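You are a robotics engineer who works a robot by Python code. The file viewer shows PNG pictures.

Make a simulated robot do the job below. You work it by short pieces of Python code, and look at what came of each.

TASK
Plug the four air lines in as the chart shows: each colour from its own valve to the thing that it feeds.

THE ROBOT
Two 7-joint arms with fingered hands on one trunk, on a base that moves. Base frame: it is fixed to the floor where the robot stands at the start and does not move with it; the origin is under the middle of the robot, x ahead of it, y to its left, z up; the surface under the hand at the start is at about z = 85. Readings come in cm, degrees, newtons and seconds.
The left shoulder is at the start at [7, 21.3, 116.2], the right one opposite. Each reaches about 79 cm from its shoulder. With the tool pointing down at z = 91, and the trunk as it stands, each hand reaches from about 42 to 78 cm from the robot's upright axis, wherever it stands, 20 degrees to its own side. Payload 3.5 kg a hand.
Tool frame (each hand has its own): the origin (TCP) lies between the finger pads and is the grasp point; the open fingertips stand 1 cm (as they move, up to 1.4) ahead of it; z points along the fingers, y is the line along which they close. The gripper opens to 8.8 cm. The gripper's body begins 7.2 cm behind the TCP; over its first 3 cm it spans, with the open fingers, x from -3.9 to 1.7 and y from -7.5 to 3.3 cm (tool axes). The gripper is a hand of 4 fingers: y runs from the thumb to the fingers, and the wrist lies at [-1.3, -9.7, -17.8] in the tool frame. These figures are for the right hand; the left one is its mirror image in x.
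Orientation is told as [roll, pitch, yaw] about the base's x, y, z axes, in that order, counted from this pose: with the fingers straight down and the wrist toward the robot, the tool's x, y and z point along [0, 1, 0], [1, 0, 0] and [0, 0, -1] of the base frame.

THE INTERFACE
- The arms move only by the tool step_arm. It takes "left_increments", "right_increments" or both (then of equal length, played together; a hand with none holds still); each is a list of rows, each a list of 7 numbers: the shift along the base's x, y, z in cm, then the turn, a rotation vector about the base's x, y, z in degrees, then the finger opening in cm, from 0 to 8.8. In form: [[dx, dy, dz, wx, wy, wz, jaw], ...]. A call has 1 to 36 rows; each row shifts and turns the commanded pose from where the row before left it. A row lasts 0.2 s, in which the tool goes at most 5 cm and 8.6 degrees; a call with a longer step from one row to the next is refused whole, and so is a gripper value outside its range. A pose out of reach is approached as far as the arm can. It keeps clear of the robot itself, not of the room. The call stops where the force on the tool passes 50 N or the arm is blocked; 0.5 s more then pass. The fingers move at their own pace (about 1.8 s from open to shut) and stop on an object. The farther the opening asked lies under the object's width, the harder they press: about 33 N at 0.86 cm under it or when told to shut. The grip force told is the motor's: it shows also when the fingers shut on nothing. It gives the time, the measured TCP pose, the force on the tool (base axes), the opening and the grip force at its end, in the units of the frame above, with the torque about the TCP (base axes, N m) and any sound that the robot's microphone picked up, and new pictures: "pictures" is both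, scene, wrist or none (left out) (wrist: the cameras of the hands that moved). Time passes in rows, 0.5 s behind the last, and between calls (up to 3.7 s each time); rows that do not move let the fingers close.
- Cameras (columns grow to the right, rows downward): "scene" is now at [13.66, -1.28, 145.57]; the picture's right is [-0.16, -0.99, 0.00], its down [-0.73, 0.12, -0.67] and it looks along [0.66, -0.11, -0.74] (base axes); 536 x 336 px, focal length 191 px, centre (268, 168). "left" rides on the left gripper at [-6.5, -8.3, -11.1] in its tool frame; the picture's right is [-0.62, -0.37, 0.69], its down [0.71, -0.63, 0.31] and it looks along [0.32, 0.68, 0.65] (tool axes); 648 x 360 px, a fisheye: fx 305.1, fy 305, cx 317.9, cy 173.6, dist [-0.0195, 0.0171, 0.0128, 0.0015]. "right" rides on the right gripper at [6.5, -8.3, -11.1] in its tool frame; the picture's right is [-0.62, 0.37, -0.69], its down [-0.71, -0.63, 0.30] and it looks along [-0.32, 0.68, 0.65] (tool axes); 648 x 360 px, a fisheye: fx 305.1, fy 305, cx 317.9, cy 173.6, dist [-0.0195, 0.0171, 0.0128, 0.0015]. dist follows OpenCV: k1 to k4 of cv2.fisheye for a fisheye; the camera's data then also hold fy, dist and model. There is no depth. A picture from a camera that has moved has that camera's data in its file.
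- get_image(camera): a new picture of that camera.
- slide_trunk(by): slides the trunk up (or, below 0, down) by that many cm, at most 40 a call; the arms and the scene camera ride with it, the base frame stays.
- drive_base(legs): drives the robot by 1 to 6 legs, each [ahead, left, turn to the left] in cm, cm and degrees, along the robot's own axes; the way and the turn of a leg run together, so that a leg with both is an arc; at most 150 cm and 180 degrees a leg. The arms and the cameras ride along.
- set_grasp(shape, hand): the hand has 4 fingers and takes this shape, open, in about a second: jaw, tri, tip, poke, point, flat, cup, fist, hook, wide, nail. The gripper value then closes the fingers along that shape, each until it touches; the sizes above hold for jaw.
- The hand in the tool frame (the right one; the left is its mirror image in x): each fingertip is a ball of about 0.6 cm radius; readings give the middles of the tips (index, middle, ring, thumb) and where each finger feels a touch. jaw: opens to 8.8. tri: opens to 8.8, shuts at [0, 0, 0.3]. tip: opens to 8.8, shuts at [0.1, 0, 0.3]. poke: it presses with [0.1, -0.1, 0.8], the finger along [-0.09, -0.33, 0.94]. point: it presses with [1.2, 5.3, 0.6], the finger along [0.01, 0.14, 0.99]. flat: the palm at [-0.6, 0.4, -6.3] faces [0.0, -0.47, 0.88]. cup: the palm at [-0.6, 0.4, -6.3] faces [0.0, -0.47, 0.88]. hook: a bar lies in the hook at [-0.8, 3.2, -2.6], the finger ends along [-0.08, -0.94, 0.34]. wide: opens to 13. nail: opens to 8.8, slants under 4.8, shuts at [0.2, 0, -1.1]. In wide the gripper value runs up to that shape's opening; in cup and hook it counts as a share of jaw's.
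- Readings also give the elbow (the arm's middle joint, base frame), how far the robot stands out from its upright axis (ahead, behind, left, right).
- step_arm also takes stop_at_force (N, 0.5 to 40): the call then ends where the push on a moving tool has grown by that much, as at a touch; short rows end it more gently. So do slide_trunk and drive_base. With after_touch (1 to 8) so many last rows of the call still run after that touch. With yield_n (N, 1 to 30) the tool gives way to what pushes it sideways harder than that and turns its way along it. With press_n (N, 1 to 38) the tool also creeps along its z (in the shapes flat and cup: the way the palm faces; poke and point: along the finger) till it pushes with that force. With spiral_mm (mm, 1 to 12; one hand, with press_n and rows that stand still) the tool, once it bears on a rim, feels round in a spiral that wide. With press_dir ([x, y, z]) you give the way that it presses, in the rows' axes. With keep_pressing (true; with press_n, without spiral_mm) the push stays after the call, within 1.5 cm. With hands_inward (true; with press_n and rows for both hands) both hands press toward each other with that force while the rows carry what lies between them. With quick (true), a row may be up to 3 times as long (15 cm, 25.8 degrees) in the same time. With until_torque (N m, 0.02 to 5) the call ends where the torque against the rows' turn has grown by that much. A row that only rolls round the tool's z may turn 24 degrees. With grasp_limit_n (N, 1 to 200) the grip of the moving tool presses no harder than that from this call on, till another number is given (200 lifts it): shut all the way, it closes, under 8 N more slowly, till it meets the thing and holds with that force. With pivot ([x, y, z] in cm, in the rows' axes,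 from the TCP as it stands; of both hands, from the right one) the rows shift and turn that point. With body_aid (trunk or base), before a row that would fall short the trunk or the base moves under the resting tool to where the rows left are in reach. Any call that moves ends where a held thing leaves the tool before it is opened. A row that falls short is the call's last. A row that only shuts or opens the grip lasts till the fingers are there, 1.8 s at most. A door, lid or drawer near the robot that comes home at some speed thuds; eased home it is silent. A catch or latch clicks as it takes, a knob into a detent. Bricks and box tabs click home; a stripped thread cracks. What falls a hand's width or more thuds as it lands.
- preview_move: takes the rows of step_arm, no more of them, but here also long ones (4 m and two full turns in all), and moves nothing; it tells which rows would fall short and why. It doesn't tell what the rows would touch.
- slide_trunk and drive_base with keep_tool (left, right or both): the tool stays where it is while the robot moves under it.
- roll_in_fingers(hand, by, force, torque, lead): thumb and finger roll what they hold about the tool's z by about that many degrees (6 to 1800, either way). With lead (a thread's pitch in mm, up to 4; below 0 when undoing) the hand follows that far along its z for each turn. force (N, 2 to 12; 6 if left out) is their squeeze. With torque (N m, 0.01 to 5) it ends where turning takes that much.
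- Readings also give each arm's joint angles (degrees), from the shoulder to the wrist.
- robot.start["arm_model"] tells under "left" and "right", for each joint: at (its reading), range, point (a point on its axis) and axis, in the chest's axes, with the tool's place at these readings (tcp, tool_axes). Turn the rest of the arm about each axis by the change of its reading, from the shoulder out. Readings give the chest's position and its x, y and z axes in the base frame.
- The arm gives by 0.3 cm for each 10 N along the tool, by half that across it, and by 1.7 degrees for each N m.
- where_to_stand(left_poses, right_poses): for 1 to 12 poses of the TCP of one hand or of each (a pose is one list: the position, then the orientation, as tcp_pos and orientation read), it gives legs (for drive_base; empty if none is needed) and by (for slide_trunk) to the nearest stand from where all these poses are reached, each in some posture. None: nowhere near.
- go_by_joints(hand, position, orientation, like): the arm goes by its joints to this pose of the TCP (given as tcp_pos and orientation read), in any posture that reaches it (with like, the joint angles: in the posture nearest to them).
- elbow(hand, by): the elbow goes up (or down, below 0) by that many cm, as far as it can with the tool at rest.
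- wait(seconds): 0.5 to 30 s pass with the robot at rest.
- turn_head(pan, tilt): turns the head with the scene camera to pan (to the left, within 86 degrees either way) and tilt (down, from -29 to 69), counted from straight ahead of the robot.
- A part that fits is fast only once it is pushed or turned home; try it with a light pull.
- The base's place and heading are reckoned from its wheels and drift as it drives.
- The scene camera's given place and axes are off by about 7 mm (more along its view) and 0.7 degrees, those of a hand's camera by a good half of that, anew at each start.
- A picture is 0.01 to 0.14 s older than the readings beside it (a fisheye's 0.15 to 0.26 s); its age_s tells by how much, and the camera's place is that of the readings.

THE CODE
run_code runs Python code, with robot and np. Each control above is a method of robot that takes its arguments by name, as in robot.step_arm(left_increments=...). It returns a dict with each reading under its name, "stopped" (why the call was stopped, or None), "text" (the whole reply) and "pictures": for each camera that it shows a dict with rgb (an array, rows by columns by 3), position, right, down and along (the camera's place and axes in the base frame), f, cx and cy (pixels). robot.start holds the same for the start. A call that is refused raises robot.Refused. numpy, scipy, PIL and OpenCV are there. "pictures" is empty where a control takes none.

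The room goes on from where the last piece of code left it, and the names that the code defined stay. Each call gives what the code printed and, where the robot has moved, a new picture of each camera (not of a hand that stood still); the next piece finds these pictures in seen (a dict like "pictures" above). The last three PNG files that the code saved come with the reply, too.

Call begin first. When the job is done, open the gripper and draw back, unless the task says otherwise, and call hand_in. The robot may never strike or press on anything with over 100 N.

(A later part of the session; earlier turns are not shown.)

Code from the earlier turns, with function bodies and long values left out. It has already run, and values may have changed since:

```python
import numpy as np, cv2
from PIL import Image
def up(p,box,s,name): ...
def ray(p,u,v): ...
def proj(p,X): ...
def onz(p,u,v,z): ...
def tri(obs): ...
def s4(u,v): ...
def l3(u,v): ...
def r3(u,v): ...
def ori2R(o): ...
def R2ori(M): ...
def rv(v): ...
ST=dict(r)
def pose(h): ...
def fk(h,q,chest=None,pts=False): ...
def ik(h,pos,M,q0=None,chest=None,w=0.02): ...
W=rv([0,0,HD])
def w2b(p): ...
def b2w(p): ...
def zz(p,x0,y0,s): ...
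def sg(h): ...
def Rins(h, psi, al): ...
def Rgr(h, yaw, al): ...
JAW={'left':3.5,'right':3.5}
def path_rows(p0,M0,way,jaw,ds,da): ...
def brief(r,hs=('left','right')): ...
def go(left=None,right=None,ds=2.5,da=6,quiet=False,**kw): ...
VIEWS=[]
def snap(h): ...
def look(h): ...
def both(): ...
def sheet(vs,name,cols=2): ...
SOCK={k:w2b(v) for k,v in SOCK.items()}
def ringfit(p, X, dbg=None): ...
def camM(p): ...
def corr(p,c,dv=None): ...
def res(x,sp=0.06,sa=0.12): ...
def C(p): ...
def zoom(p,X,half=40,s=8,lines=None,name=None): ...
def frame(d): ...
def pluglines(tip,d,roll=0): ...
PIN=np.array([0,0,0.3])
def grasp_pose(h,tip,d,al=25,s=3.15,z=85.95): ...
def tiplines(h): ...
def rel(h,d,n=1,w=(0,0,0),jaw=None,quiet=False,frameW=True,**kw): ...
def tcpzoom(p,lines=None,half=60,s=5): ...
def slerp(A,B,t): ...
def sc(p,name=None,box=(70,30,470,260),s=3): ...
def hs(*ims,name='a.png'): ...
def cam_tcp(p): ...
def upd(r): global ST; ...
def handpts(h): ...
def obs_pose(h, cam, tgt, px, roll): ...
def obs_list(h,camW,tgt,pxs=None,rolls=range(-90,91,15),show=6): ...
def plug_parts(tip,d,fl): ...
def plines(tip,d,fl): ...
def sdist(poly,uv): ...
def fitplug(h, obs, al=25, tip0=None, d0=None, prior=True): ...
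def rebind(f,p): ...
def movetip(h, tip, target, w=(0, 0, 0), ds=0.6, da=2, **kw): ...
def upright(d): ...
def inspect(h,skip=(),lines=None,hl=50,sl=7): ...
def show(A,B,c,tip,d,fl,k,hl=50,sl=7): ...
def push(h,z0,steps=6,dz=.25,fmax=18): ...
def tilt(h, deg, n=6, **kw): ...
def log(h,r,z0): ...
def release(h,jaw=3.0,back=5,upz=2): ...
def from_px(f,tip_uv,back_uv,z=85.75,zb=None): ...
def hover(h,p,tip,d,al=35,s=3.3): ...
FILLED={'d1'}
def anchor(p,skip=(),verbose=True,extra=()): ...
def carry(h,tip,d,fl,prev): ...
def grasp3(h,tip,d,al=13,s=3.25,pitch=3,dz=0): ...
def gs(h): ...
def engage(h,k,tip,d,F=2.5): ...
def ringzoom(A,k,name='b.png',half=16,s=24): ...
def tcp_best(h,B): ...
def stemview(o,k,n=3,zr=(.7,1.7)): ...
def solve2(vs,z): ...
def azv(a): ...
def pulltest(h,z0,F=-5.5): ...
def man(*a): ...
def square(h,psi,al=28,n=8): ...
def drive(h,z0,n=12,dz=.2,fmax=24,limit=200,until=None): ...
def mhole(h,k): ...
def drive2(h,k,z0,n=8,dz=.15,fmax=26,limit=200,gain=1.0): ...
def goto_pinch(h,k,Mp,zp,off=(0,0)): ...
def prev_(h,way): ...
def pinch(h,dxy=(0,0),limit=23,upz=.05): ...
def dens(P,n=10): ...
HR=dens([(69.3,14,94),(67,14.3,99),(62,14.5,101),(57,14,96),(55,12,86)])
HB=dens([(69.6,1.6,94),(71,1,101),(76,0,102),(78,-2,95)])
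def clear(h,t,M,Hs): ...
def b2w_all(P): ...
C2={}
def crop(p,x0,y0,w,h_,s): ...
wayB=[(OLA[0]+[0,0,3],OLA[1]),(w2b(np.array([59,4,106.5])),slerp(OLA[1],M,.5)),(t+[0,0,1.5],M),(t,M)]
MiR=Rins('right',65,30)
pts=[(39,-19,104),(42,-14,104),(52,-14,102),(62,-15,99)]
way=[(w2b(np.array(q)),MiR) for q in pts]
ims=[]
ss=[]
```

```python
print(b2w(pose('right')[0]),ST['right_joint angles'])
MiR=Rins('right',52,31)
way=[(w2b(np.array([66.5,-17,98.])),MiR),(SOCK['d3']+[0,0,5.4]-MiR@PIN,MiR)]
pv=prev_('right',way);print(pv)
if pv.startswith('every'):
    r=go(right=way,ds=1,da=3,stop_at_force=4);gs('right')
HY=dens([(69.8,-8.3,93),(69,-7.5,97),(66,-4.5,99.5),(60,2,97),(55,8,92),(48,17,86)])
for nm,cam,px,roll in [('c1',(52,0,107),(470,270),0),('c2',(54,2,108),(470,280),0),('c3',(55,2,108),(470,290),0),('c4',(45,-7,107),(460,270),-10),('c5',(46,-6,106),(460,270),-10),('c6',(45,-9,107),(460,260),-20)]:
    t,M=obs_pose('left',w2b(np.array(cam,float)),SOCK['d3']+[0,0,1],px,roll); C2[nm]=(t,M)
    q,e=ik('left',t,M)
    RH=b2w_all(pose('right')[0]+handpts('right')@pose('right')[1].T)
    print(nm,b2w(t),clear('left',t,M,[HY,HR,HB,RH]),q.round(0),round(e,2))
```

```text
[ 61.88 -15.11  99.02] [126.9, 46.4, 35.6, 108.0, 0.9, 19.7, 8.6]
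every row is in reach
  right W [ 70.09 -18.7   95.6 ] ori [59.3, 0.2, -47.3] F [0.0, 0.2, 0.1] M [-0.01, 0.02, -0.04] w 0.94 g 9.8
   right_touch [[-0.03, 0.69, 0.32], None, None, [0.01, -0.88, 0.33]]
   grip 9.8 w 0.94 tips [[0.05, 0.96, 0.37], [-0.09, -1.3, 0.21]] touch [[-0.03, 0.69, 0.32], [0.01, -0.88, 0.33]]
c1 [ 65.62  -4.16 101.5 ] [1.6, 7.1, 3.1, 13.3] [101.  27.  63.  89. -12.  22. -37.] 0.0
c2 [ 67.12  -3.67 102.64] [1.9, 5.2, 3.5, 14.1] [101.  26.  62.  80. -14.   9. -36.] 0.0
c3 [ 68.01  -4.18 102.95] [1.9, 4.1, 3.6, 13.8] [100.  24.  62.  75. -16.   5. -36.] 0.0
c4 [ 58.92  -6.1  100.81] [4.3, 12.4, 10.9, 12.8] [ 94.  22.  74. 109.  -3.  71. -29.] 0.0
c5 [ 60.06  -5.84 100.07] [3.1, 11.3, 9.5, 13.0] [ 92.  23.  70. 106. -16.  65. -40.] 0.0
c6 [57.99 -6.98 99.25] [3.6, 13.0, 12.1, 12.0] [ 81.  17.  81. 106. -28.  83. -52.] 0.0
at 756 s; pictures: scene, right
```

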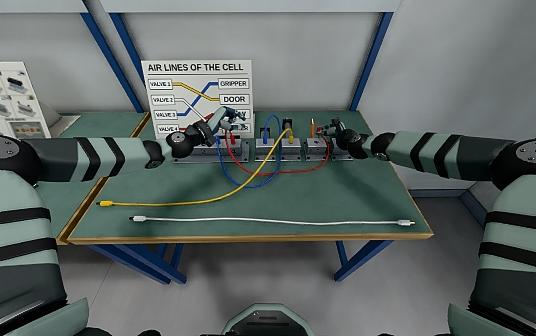

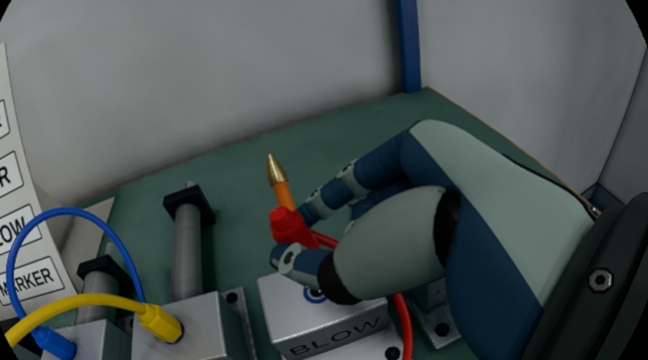

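```python
for nm,cam,px,roll in [('c7',(55,2,109),(470,310),0),('c8',(56,3,110),(470,300),0),('c9',(46,-8,106),(460,300),-10),('c10',(47,-9,106),(460,300),-10)]:
    t,M=obs_pose('left',w2b(np.array(cam,float)),SOCK['d3']+[0,0,1],px,roll); C2[nm]=(t,M)
    q,e=ik('left',t,M)
    print(nm,b2w(t),clear('left',t,M,[HY,HR,HB,RH]),q.round(0),round(e,2))
t,M=C2['c9']
way=[(pose('left')[0]+[0,0,3],pose('left')[1]),(w2b(np.array([60,0,107.])),slerp(pose('left')[1],M,.6)),(t+[0,0,2],M),(t,M)]
pv=prev_('left',way);print(pv)
if pv.startswith('every'):
    r=go(left=way,stop_at_force=5)
    A,B,f1,f2,c=inspect('right',hl=35,sl=10)
```

```text
c7 [ 68.12  -4.37 104.51] [3.2, 4.5, 4.9, 14.5] [100.  24.  63.  75. -17.   4. -36.] 0.0
c8 [ 68.61  -3.84 104.79] [3.8, 4.8, 4.7, 15.1] [101.  23.  63.  71. -14.  -3. -34.] 0.0
c9 [ 60.46  -6.82 101.27] [4.3, 12.8, 9.9, 11.6] [ 92.  17.  65. 102. -36.  71. -54.] 0.0
c10 [ 61.33  -7.48 100.98] [3.8, 13.3, 9.3, 10.9] [ 89.  16.  71.  99. -31.  71. -54.] 0.0
every row is in reach
  left W [ 60.45  -6.84 101.26] ori [-63.1, -32.6, 23.6] F [1.1, 0.3, 0.3] M [-0.02, -0.02, 0.03] w 0.91 g 0.0
   right_touch [[0.01, 0.67, 0.29], None, None, [-0.01, -0.89, 0.32]]
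anchor left [('d3', [-0.0, 1.1], 0.45), ('d4', [-0.2, 1.5], 0.45)] corr [ 0.02  0.01  0.08 -0.13 -0.03  0.04]
anchor right [] corr [0. 0. 0. 0. 0. 0.]
at 766 s; pictures: scene, left, a.png
```

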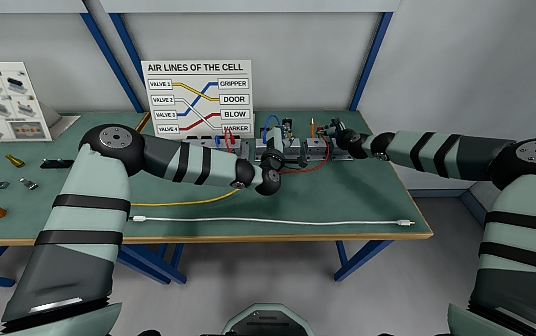

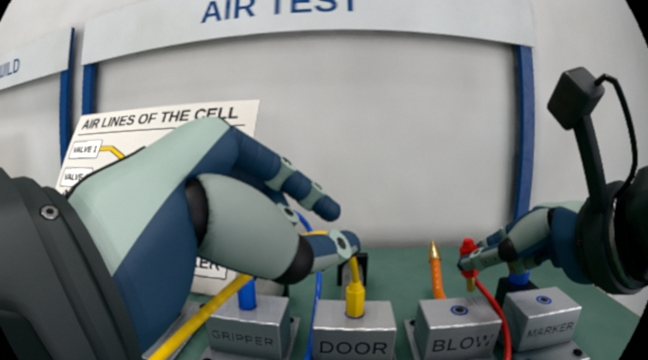

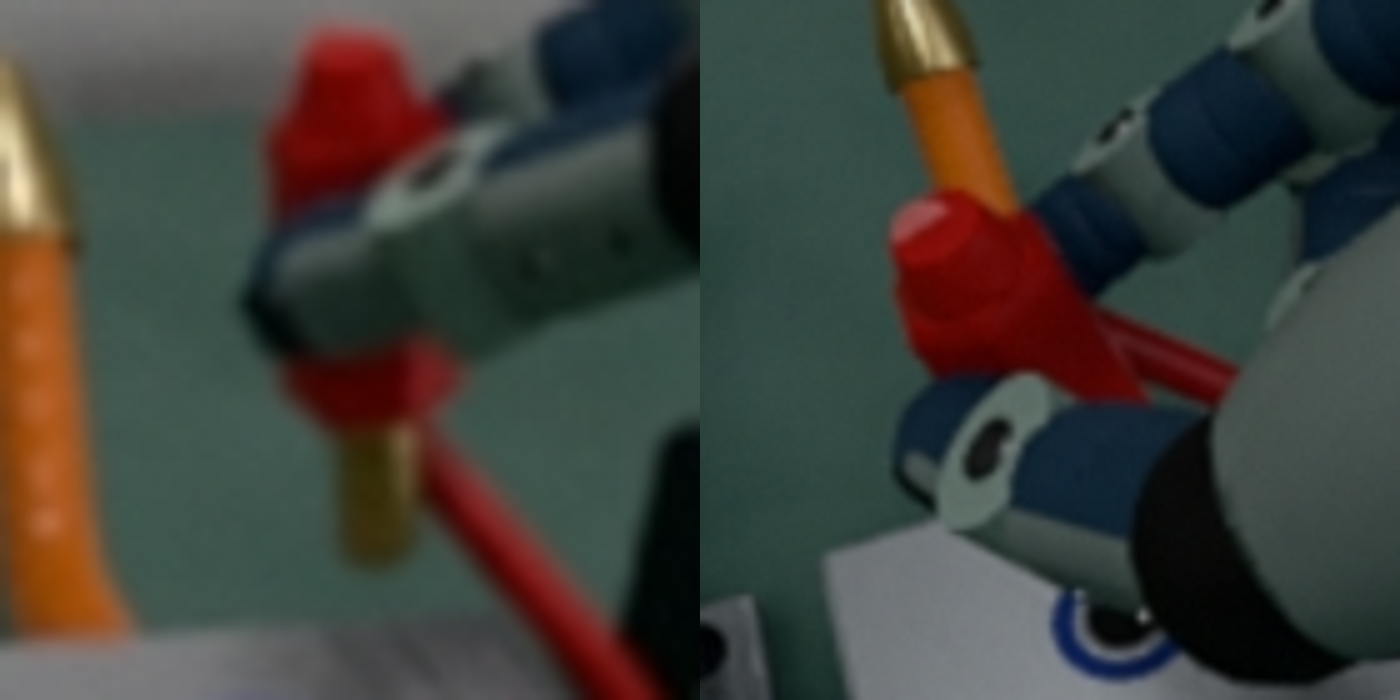

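```python
tip,d,fl=fitplug('right',[(f1,'tip',378,548),(f1,'hex',268,160),(f1,'hex',281,380),(f1,'hex',462,375),(f1,'hex',445,120),(f1,'stem',338,500),(f1,'stem',418,500),(f1,'col',352,52),(f2,'hex',345,230),(f2,'hex',443,395),(f2,'hex',208,335),(f2,'col',233,230)],al=28)
show(A,B,c,tip,d,fl,'d3')
```

```text
tip W [ 69.86 -18.93  92.42] dir W [-0.03 -0.2  -0.98] tilt 11.7 | tool tip [-2.92 -0.08  1.38] dir [-0.93  0.1   0.35] sd [0.14 0.07 0.03 0.03 0.02]
  res [-0.3  1.3 -0.1  0.1  0.2  0.  -0.4 -1.9  0.5 -0.1 -0.7  2.   0.7  0.6 -0.7  1.  -1.   0.1  1.6]
tip-socket W [-0.27 -0.61  2.28]
at 766 s; pictures: a.png
```

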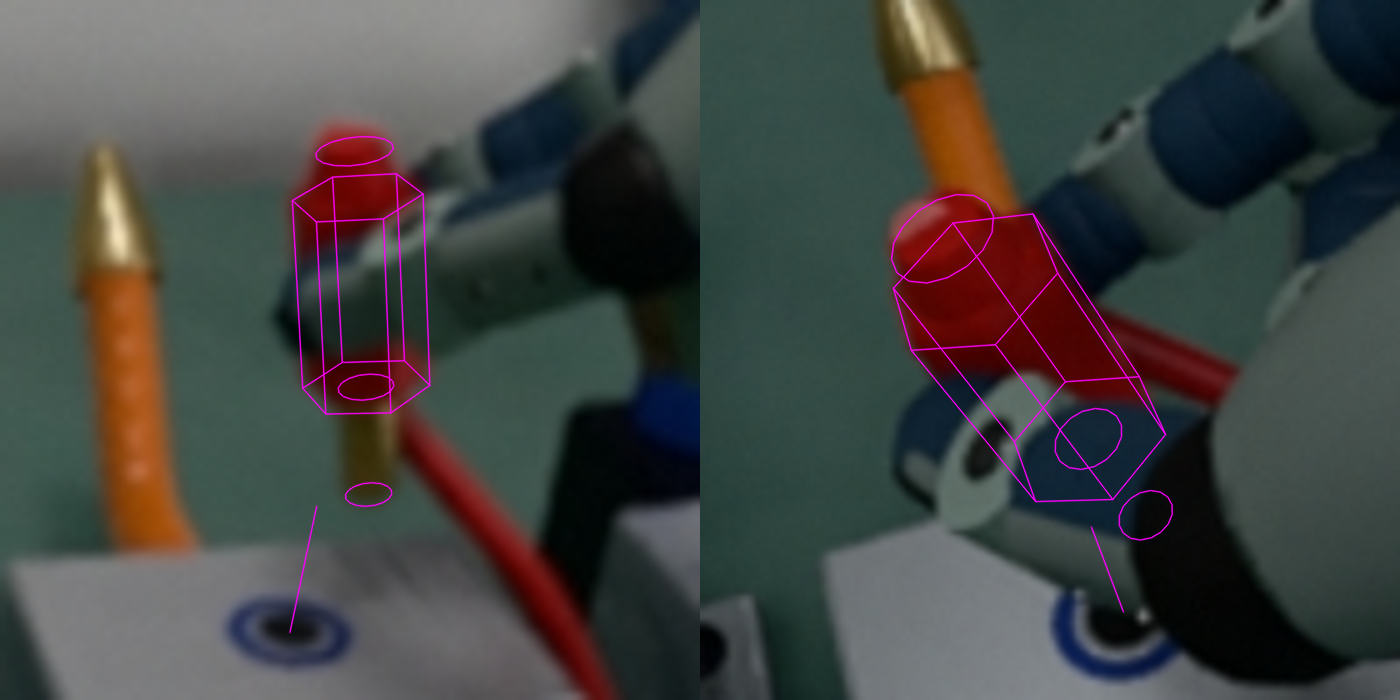

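```python
r=movetip('right',tip,SOCK['d3']+[0,0,.75],upright(d),stop_at_force=4); upd(robot.wait(seconds=.5))
va=stemview('left','d3',zr=(.85,1.6))
OLA=pose('left'); t,M=C2['c8']
wayB=[(OLA[0]+[0,0,3],OLA[1]),(w2b(np.array([64,-5,106.])),slerp(OLA[1],M,.5)),(t+[0,0,1],M),(t,M)]
pv=prev_('left',wayB);print(pv)
r=go(left=wayB,stop_at_force=5);upd(robot.wait(seconds=.5))
vb=stemview('left','d3',zr=(.85,1.6))
e,s_=solve2([va,vb],.75)
hs(va['im'],vb['im'])
```

```text
right W [ 70.07 -18.67  94.02] ori [69.7, 5.6, -47.0] F [-0.3, -1.0, 1.0] M [-0.03, -0.01, 0.02] w 0.94 g 9.9
   right_touch [[0.07, 0.69, 0.37], None, None, [-0.01, -0.88, 0.28]]
 view az -23 el 31 ring -0.017 1.4 stem at z=0.8 0.06 lean 1.2
every row is in reach
  left W [ 68.74  -3.85 104.79] ori [-49.1, -34.6, -21.2] F [0.4, -0.5, 0.3] M [0.03, 0.02, -0.04] w 0.91 g 0.1
   right_touch [[0.06, 0.66, 0.29], None, None, [0.03, -0.88, 0.26]]
 view az -57 el 38 ring -0.002 1.42 stem at z=0.8 0.063 lean -2.8
tip offset W [-0.06 -0.04] top leans W (deg) [ 5.8 -3.8]
at 775 s; pictures: scene, right, left, a.png
```

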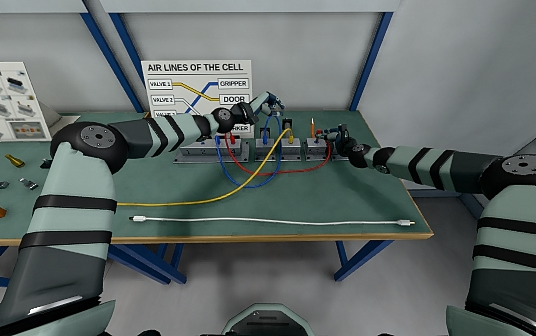

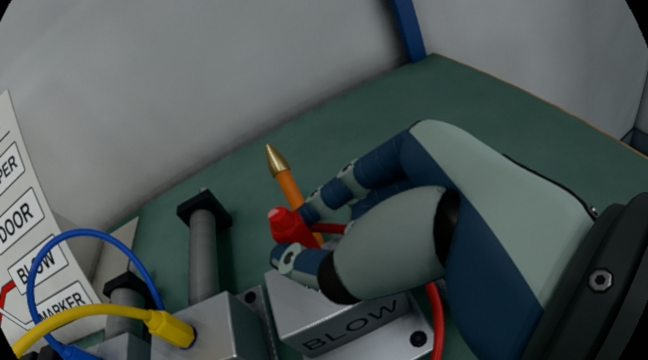

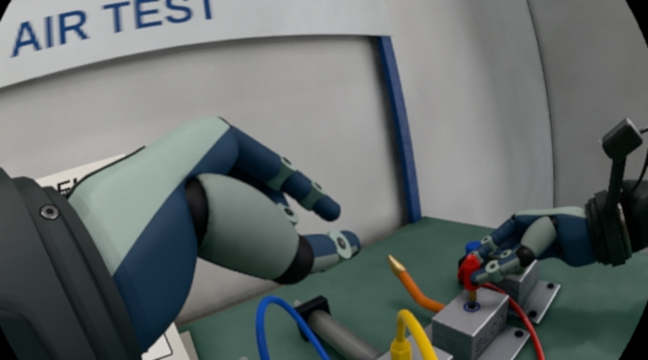

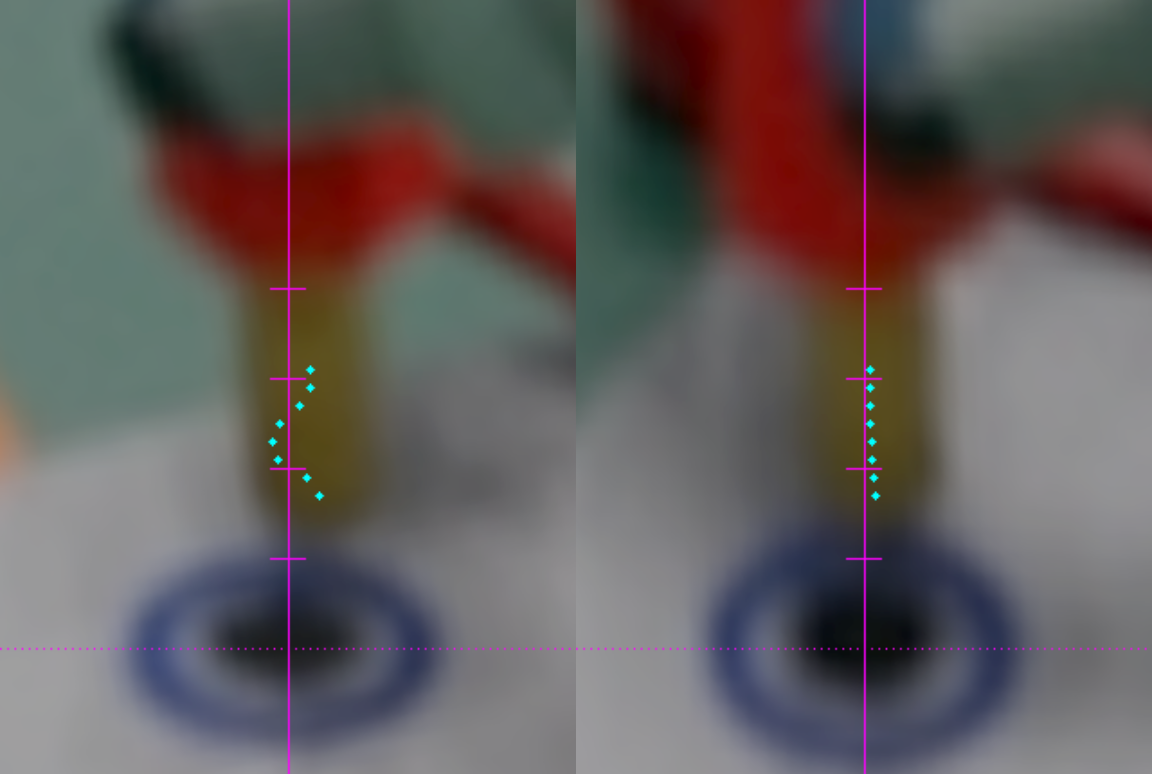

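```python
e=man((va,285,317),(vb,865,876))
rel('right',[-e[0],-e[1],-.5],4,stop_at_force=3);upd(robot.wait(seconds=.5))
vb=stemview('left','d3',zr=(.5,1.3))
OLB=pose('left')
wayA=[(w2b(np.array([64,-5,106.])),slerp(OLA[1],OLB[1],.5)),(OLA[0]+[0,0,3],OLA[1]),OLA]
r=go(left=wayA,stop_at_force=5,quiet=True);upd(robot.wait(seconds=.5))
va=stemview('left','d3',zr=(.5,.9))
e,s_=solve2([va,vb],.35)
hs(va['im'],vb['im'])
```

```text
offset W [ 0.08 -0.23]
  right W [ 70.08 -18.4   93.64] ori [69.6, 5.5, -47.0] F [0.1, -1.0, 0.9] M [0.0, 0.01, -0.02] w 0.94 g 10.6
   right_touch [[-0.02, 0.7, 0.38], None, None, [-0.05, -0.85, 0.34]]
 view az -57 el 38 ring 0.02 1.35 stem at z=0.5 -0.099 lean -9.3
 view az -23 el 30 ring 0.12 1.27 stem at z=0.5 -0.036 lean -47.1
tip offset W [ 0.25 -0.24] top leans W (deg) [-45.6  86.3]
at 783 s; pictures: scene, right, left, a.png
```

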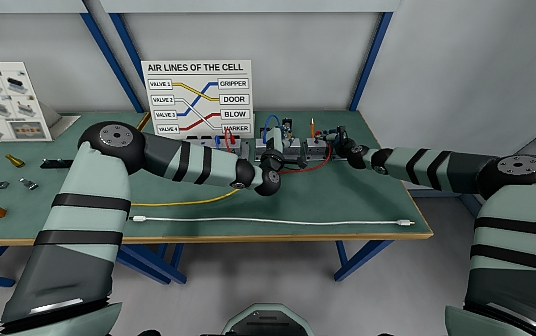

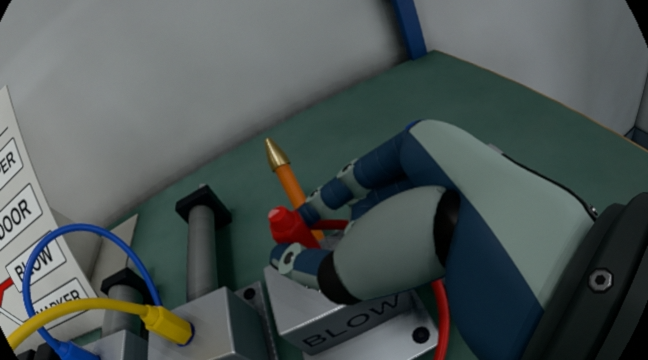

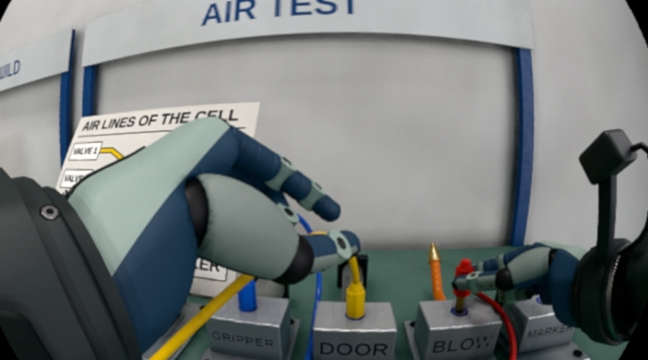

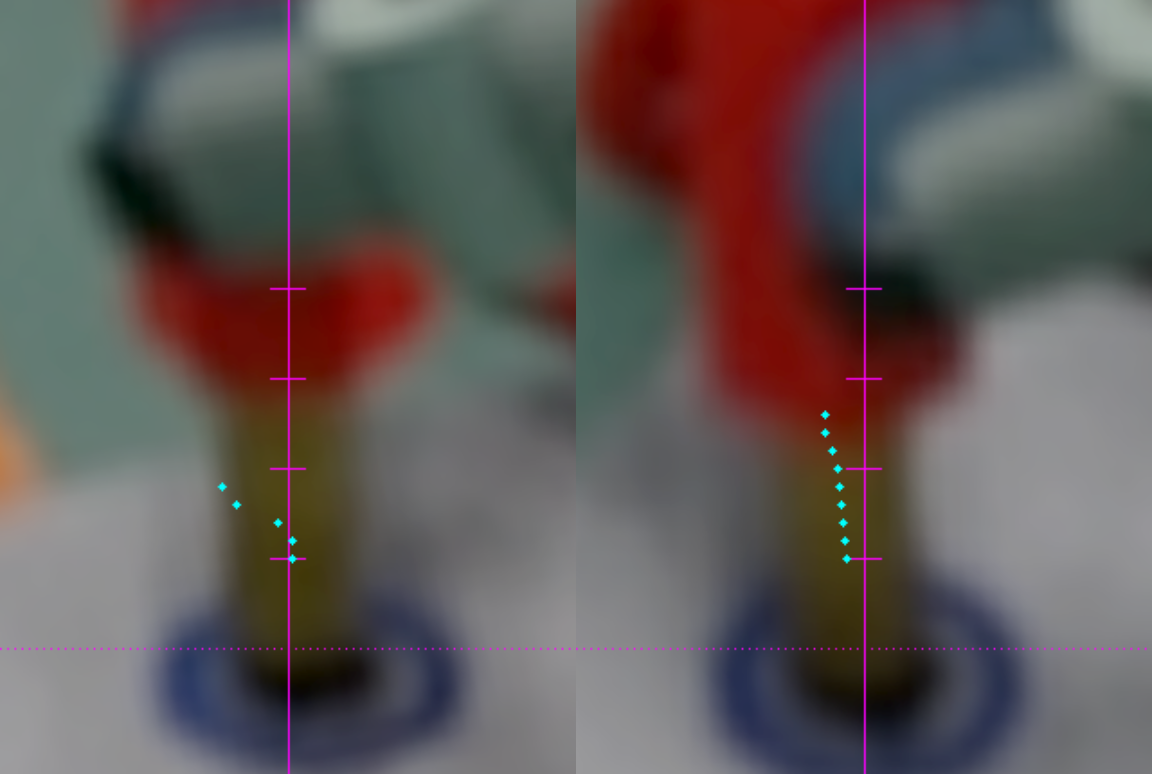

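```python
e=man((va,310,296),(vb,868,852))
rel('right',[-e[0]*.9,-e[1]*.9,0],2,quiet=True);upd(robot.wait(seconds=.5))
zs=pose('right')[0][2]; z0=zs-.33
r=rel('right',[0,0,-1.2],12,stop_at_force=3);log('right',r,z0)
upd(robot.wait(seconds=.5));log('right',ST,z0)
va=stemview('left','d3',zr=(.3,.6))
hs(va['im'])
```

```text
offset W [0.07 0.05]
  right W [ 70.05 -18.49  92.85] ori [69.6, 5.7, -47.1] F [-0.2, -1.0, 1.8] M [0.01, 0.04, -0.02] w 0.66 g 23.3
  STOPPED stopped in row 11 (right hand): the force on the tool changed by as much as was asked; the commanded pose now lies on the row's line, as far along as the tool got
   right_touch [[0.1, 0.61, 0.32], None, None, [0.0, -0.88, 0.3]]
W [ 70.05 -18.49  92.85] depth 0.36 F [-0.  -1.   1.8] M [ 0.    0.04 -0.02] g 23.3  [0.07, 0.87, 0.39] [-0.1, -1.22, 0.22] [] stopped in row 11 (right hand): the force on the tool changed by as much as was asked; the commanded pose now lies on the row's line, as far along as the tool got
W [ 70.07 -18.5   92.9 ] depth 0.31 F [0.8 0.7 1.5] M [ 0.   -0.03  0.01] g 10.2  [0.11, 0.93, 0.34] [-0.08, -1.32, 0.32] [] 
 view az -23 el 30 ring 0.12 1.29 stem at z=0.3 -0.022 lean -10.4
at 787 s; pictures: scene, right, a.png
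```

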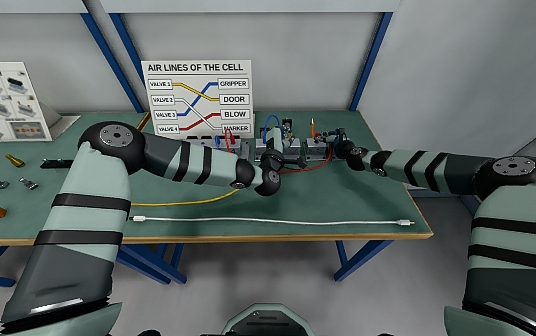

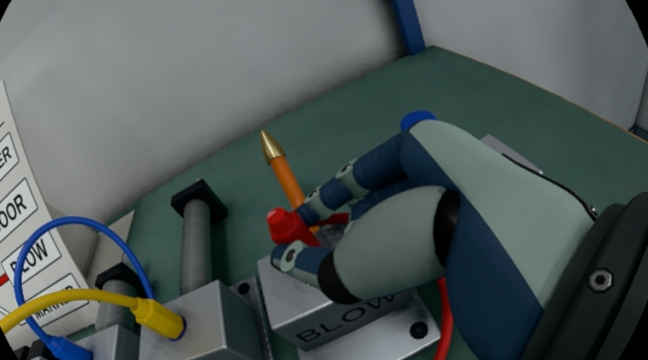

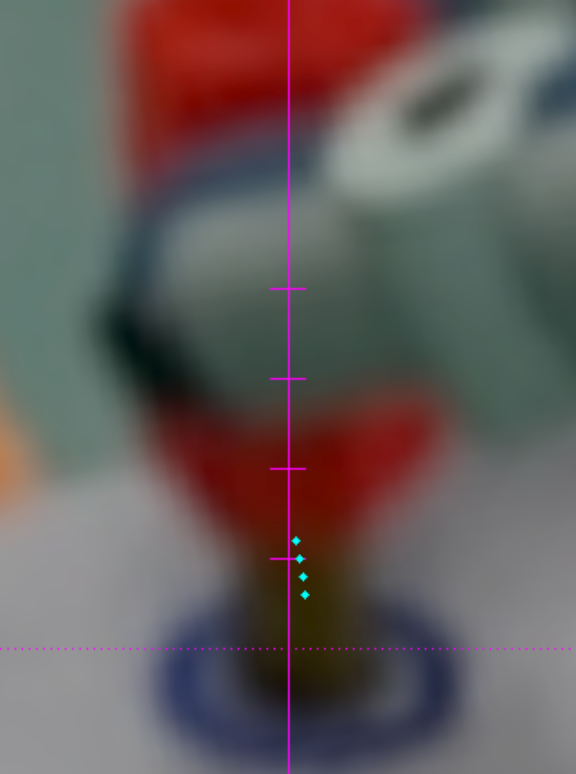

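```python
z0=93.35
r=drive('right',z0,n=6,dz=.2,fmax=8,limit=26)
A,B,f1,f2,c=inspect('right',hl=45,sl=7)
```

```text
W [ 70.   -18.51  92.8 ] depth 0.55 F [0.2 0.3 4.3] M [-0.01 -0.02  0.01] g 16.9  [0.18, 0.94, 0.38] [-0.02, -1.27, 0.28] [] 
W [ 70.  -18.5  92.8] depth 0.55 F [0.6 0.8 5.9] M [-0.01 -0.06  0.  ] g 26.2  [0.15, 0.92, 0.39] [-0.16, -1.27, 0.28] [] 
W [ 70.13 -18.33  92.82] depth 0.53 F [0.7 0.2 7.8] M [ 0.02 -0.05  0.03] g 25.8  [0.15, 0.92, 0.39] [-0.16, -1.27, 0.28] [] 
W [ 70.03 -18.42  92.74] depth 0.61 F [0.  0.4 8. ] M [-0.01 -0.03  0.  ] g 26.5  [0.15, 0.92, 0.39] [-0.16, -1.27, 0.28] [] 
W [ 70.05 -18.56  92.52] depth 0.83 F [ 0.1 -0.4  7. ] M [-0.01 -0.04  0.01] g 26.4  [0.15, 0.92, 0.39] [-0.16, -1.27, 0.28] [] 
W [ 70.05 -18.6   92.47] depth 0.88 F [ 0.  -1.4  9.2] M [ 0.03 -0.06 -0.03] g 25.8  [0.15, 0.92, 0.39] [0.05, -1.24, 0.32] [] 
anchor left [] corr [0. 0. 0. 0. 0. 0.]
anchor right [] corr [0. 0. 0. 0. 0. 0.]
at 791 s; pictures: scene, right, a.png
```

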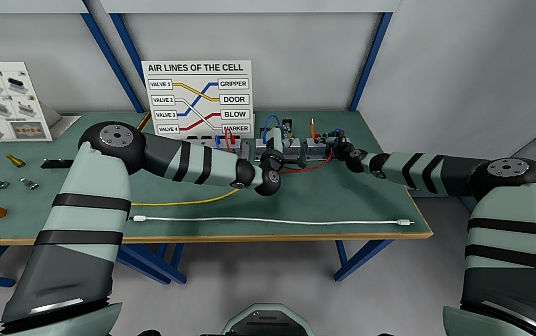

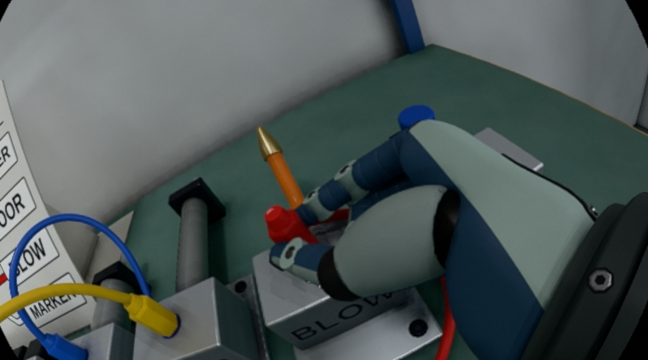

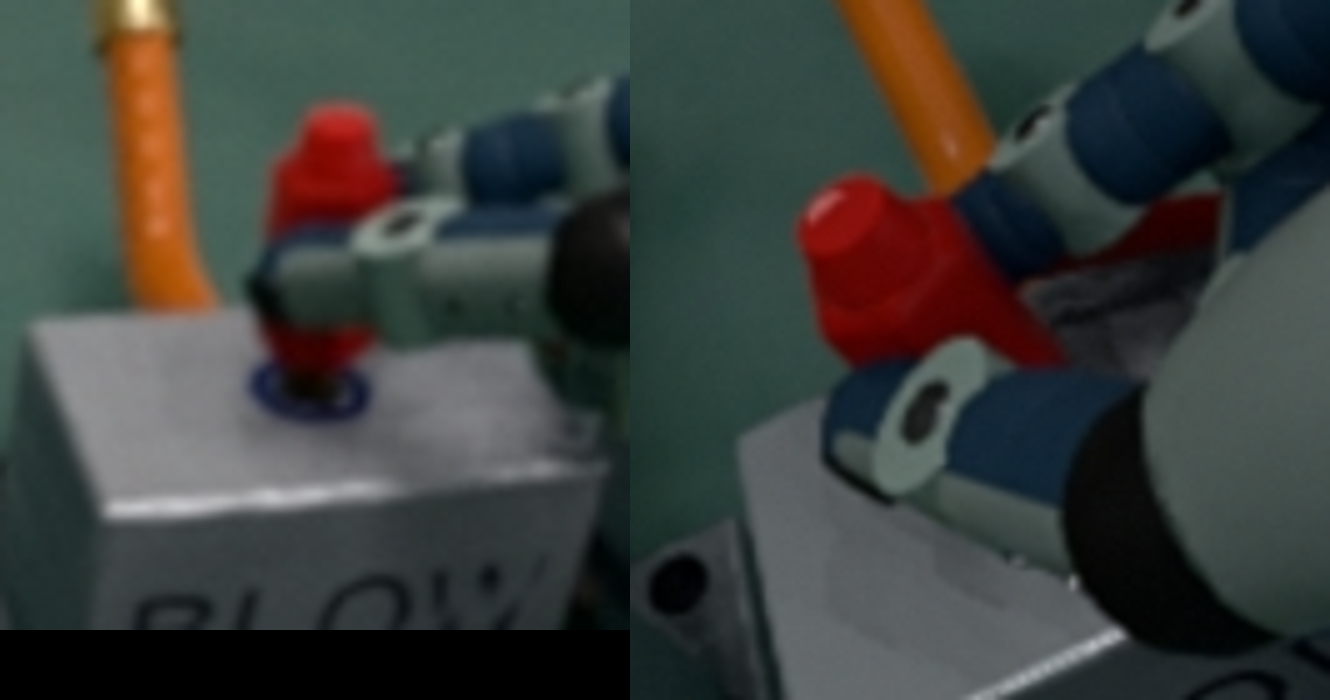

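```python
r=rel('right',[-.03,-.1,0],1,quiet=True);log('right',r,z0)
r=tilt('right',9,n=5,quiet=True);log('right',r,z0)
r=drive('right',z0,n=4,dz=.2,fmax=13,limit=26)
if not r.get('heard'): r=drive('right',z0,n=8,dz=.2,fmax=22,limit=200)
A,B,f1,f2,c=inspect('right',hl=45,sl=7)
```

```text
W [ 70.06 -18.61  92.47] depth 0.88 F [ 1.1 -1.8  9. ] M [-0.01 -0.02 -0.03] g 25.9  [0.15, 0.92, 0.39] [0.05, -1.24, 0.32] [] 
W [ 70.04 -18.49  92.36] depth 0.99 F [ 1.3 -0.5  8.7] M [ 0.05 -0.06  0.01] g 25.6  [0.15, 0.92, 0.39] [0.05, -1.24, 0.32] [] 
W [ 70.08 -18.48  92.32] depth 1.03 F [-0.9 -2.2 10.7] M [ 0.04 -0.06  0.01] g 26.1  [0.15, 0.92, 0.39] [0.05, -1.24, 0.32] [] 
W [ 70.17 -18.55  92.26] depth 1.09 F [ 0.3 -0.6 14.6] M [ 0.03 -0.07  0.01] g 26.2  [0.15, 0.92, 0.39] [0.05, -1.24, 0.32] [] 
W [ 70.12 -18.52  92.21] depth 1.14 F [-1.6  0.4 16.1] M [ 0.05 -0.11 -0.02] g 33.4  [0.15, 0.92, 0.39] [0.01, -1.11, 0.2] [] 
W [ 70.07 -18.51  92.23] depth 1.12 F [-1.  -0.3 16.3] M [ 0.05 -0.11 -0.05] g 32.9  [0.15, 0.92, 0.39] [0.13, -1.15, 0.16] [] 
W [ 70.   -18.49  92.17] depth 1.18 F [ 0.2 -0.1 19. ] M [ 0.07 -0.11  0.01] g 32.9  [0.22, 1.0, 0.4] [0.13, -1.15, 0.16] [] 
W [ 70.06 -18.51  91.99] depth 1.36 F [-1.  -0.4 20. ] M [ 0.08 -0.15  0.  ] g 33.2  [0.22, 1.0, 0.4] [0.13, -1.15, 0.16] [] 
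W [ 70.11 -18.37  91.98] depth 1.37 F [-1.8 -1.7 21. ] M [ 0.06 -0.08  0.04] g 33.2  [0.22, 1.0, 0.4] [0.21, -1.09, 0.2] [] 
W [ 69.93 -18.53  91.55] depth 1.8 F [ 0.4 -0.8 17.6] M [ 0.   -0.14  0.01] g 33.1 snap [0.22, 1.0, 0.4] [0.2, -0.95, 0.28] [] 
anchor left [] corr [0. 0. 0. 0. 0. 0.]
anchor right [] corr [0. 0. 0. 0. 0. 0.]
at 797 s; pictures: scene, right, a.png
```

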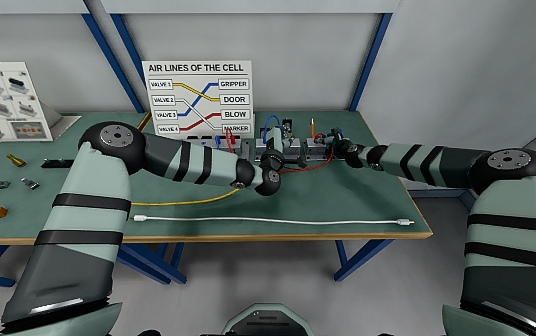

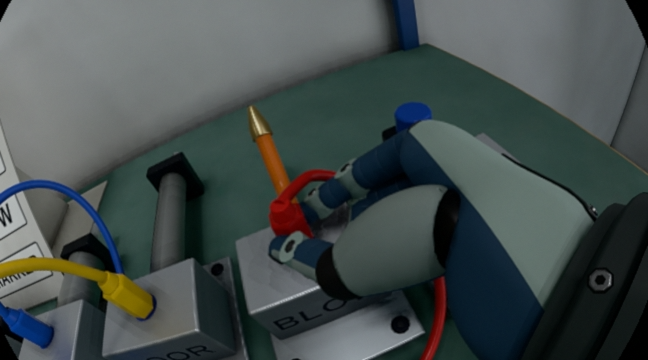

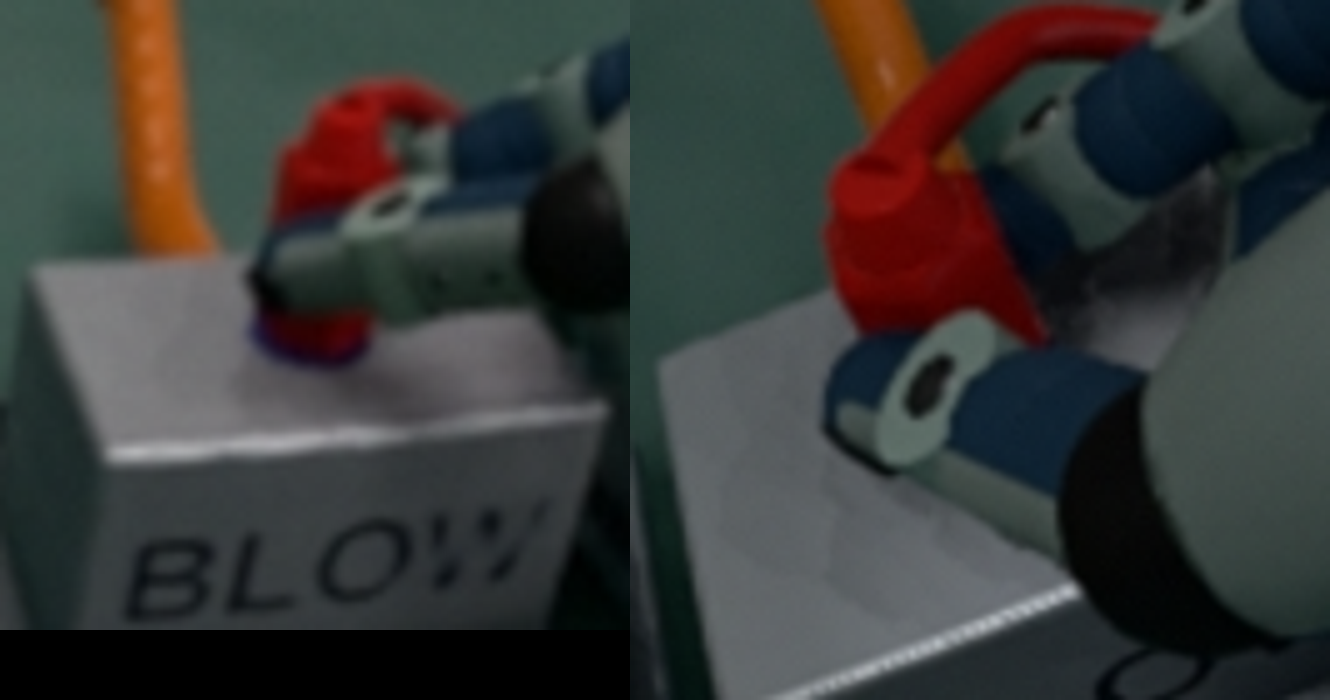

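```python
r=pulltest('right',z0)
FILLED.add('d3')
r=rel('right',[0,0,r['right_force'][2]*.05],2,quiet=True);log('right',r,z0)
r=rel('right',[0,0,0],4,jaw=2.2,quiet=True);gs('right')
ims=[tcpzoom(snap('right'))[0]]
t,M=pose('right')
for i in range(2):
    r=rel('right',-M[:,2]*2,4,frameW=False,stop_at_force=3); ims.append(tcpzoom(snap('right'))[0])
    if r['stopped']: break
hs(*[cv2.resize(i,(500,500)) for i in ims])
```

```text
W [ 69.98 -18.49  91.68] depth 1.67 F [0.3 0.6 8.1] M [ 0.03 -0.13 -0.01] g 33.4  [0.09, 1.13, 0.45] [0.13, -1.02, 0.14] [] 
W [ 69.97 -18.49  91.72] depth 1.63 F [1.1 1.7 4.5] M [-0.02 -0.06 -0.02] g 32.5  [0.09, 1.13, 0.45] [-0.01, -0.99, 0.13] [] 
W [ 69.94 -18.4   91.69] depth 1.66 F [2.6 1.5 1.9] M [ 0.   -0.07 -0.04] g 33.0  [0.09, 1.13, 0.45] [-0.02, -0.93, 0.2] [] 
W [ 69.88 -18.39  91.7 ] depth 1.65 F [1.2 1.3 1. ] M [ 0.03 -0.07  0.01] g 32.3  [0.14, 1.2, 0.33] [-0.02, -0.93, 0.2] [] 
W [ 69.9  -18.52  91.88] depth 1.47 F [ 0.3  2.7 -2.4] M [ 0.   -0.07  0.01] g 32.2  [0.14, 1.2, 0.33] [-0.02, -0.93, 0.2] [] 
W [ 69.99 -18.54  91.83] depth 1.52 F [-0.8  1.  -5.9] M [-0.02 -0.03 -0.02] g 33.0  [0.09, 1.19, 0.39] [-0.06, -0.93, 0.2] [] 
W [ 69.99 -18.54  91.84] depth 1.51 F [ 0.   3.4 -4.2] M [ 0.   -0.02  0.  ] g 33.3  [0.09, 1.19, 0.39] [-0.06, -0.93, 0.2] [] 
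   grip 0.1 w 2.42 tips [[0.0, 1.67, 0.47], [-0.06, -1.81, 0.16]] touch []
  right W [ 68.8  -20.12  92.88] ori [60.6, 5.5, -47.4] F [-1.0, 0.2, 0.8] M [0.02, -0.02, -0.02] w 2.41 g 0.1
  right W [ 67.76 -21.45  93.88] ori [60.6, 5.5, -47.4] F [0.1, -0.2, -0.3] M [0.01, -0.01, 0.01] w 2.41 g 0.0
at 806 s; pictures: scene, right, a.png
```

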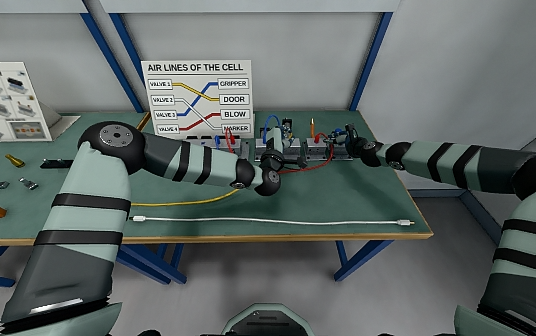

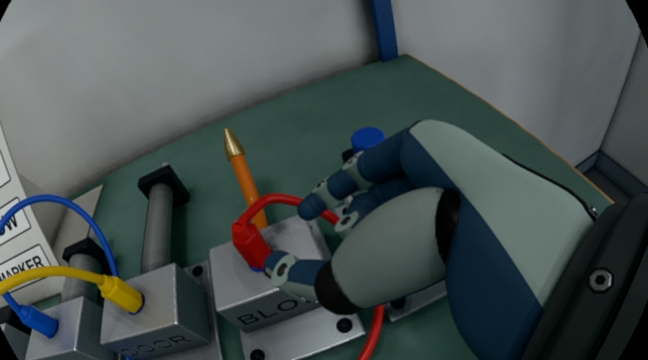

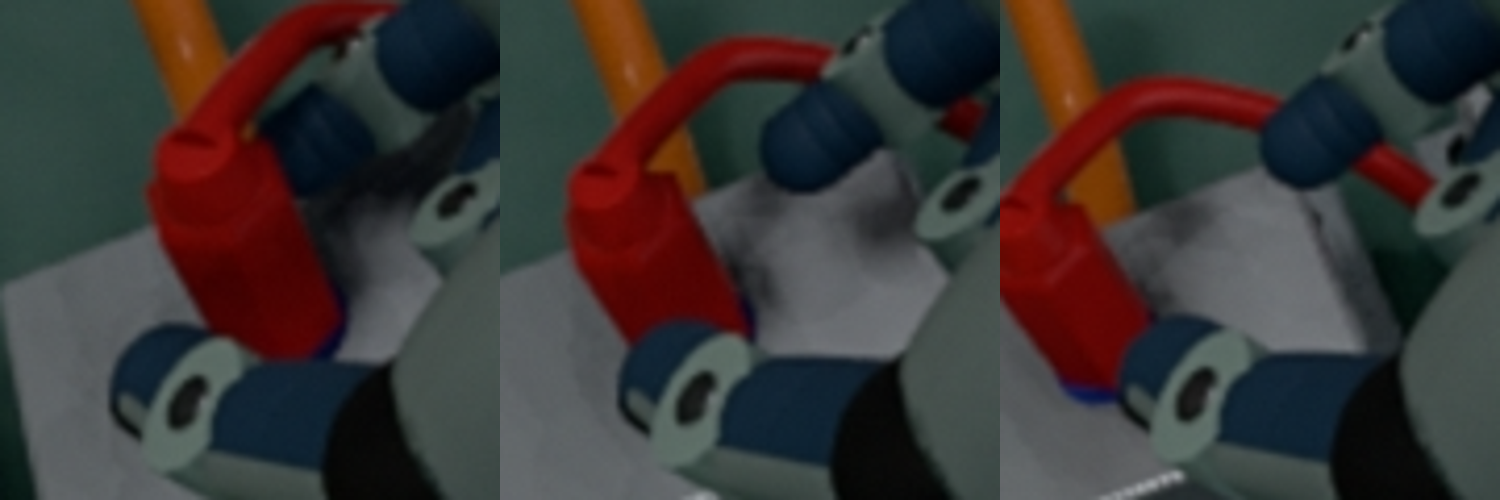

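```python
t,M=pose('right'); r=rel('right',-M[:,2]*5+[0,0,2],5,frameW=False,stop_at_force=4)
A=look('left'); i1,_=zoom(A,SOCK['d3']+[0,0,1],45,7,None)
JAW['right']=3.0
Ml=Rgr('right',0,8)
way=[(w2b(np.array([54,-32,102.])),slerp(pose('right')[1],Ml,.5)),(w2b(np.array([40.5,-38.5,98.])),Ml)]
pv=prev_('right',way);print(pv)
if pv.startswith('every'):
    r=go(right=way,stop_at_force=6)
    p=anchor(look('right'))
    im,f1=zoom(p,w2b(np.array([40,-40.5,85.7])),50,8,None,'b.png')
hs(i1)
```

```text
right W [ 65.51 -25.03  98.21] ori [60.8, 5.5, -47.4] F [0.0, -0.4, 0.0] M [0.03, -0.03, 0.0] w 2.41 g 0.0
every row is in reach
  right W [ 40.35 -38.63  98.23] ori [-8.3, 0.0, -9.4] F [0.7, 0.6, 0.8] M [0.01, 0.05, -0.01] w 2.7 g 0.0
anchor right [] corr [0. 0. 0. 0. 0. 0.]
at 822 s; pictures: scene, right, b.png, a.png
```

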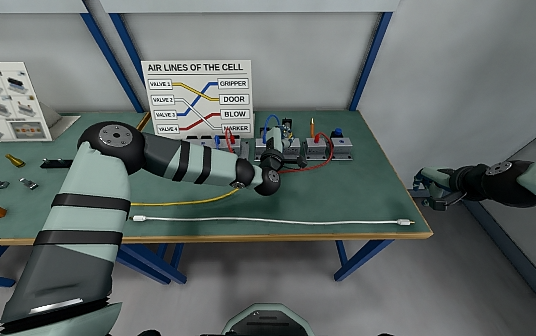

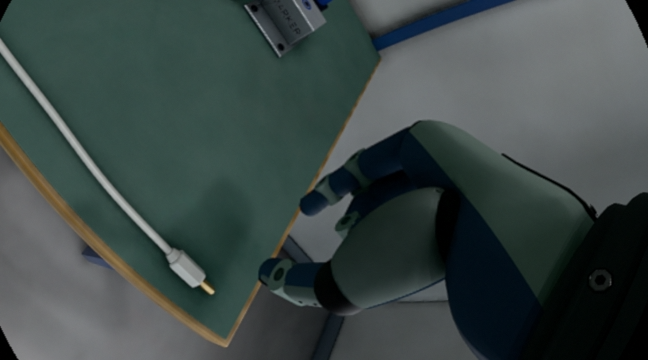

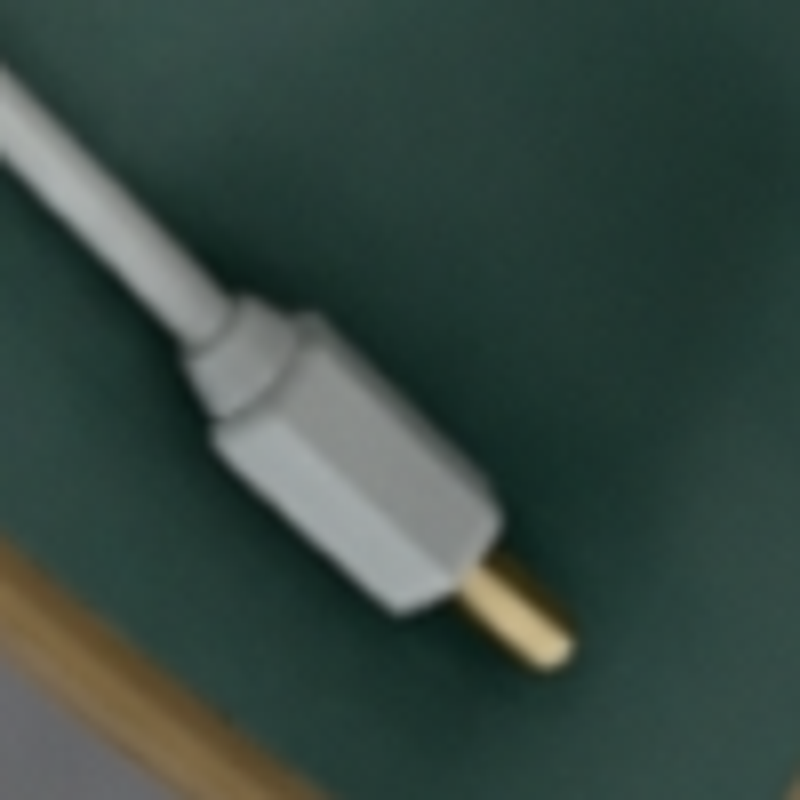

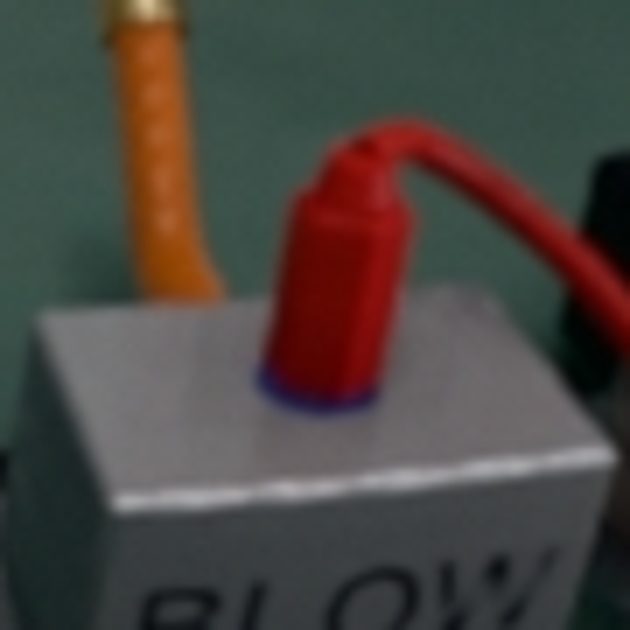

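```python
tipP,dP=from_px(f1,(560,648),(213,328))
gp,gM,_=grasp_pose('right',tipP,dP,al=33,s=3.3,z=85.72)
pv=prev_('right',[(gp+[0,0,8],gM),(gp,gM)]);print(pv)
if pv.startswith('every'):
    gp,gM=hover('right',p,tipP,dP,al=33,s=3.3)
    e=(gp-.5*(pose('right')[0]+cam_tcp(VIEWS[-1])[0]))@W; print(e)
```

```text
tip [ 39.13 -43.36  85.75] dir [ 0. -1.  0.] len 5.07
every row is in reach
grasp [ 39.13 -39.89  85.97] 0.1
  right W [ 39.04 -39.84  88.31] ori [-32.7, 0.1, -9.4] F [0.6, 0.0, -0.6] M [-0.03, -0.02, -0.01] w 2.7 g 0.1
[146.0, 54.8, 19.3, 141.0, 69.9, 42.4, -27.7]
[ 0.14 -0.06 -2.3 ]
at 827 s; pictures: scene, right, a.png
```

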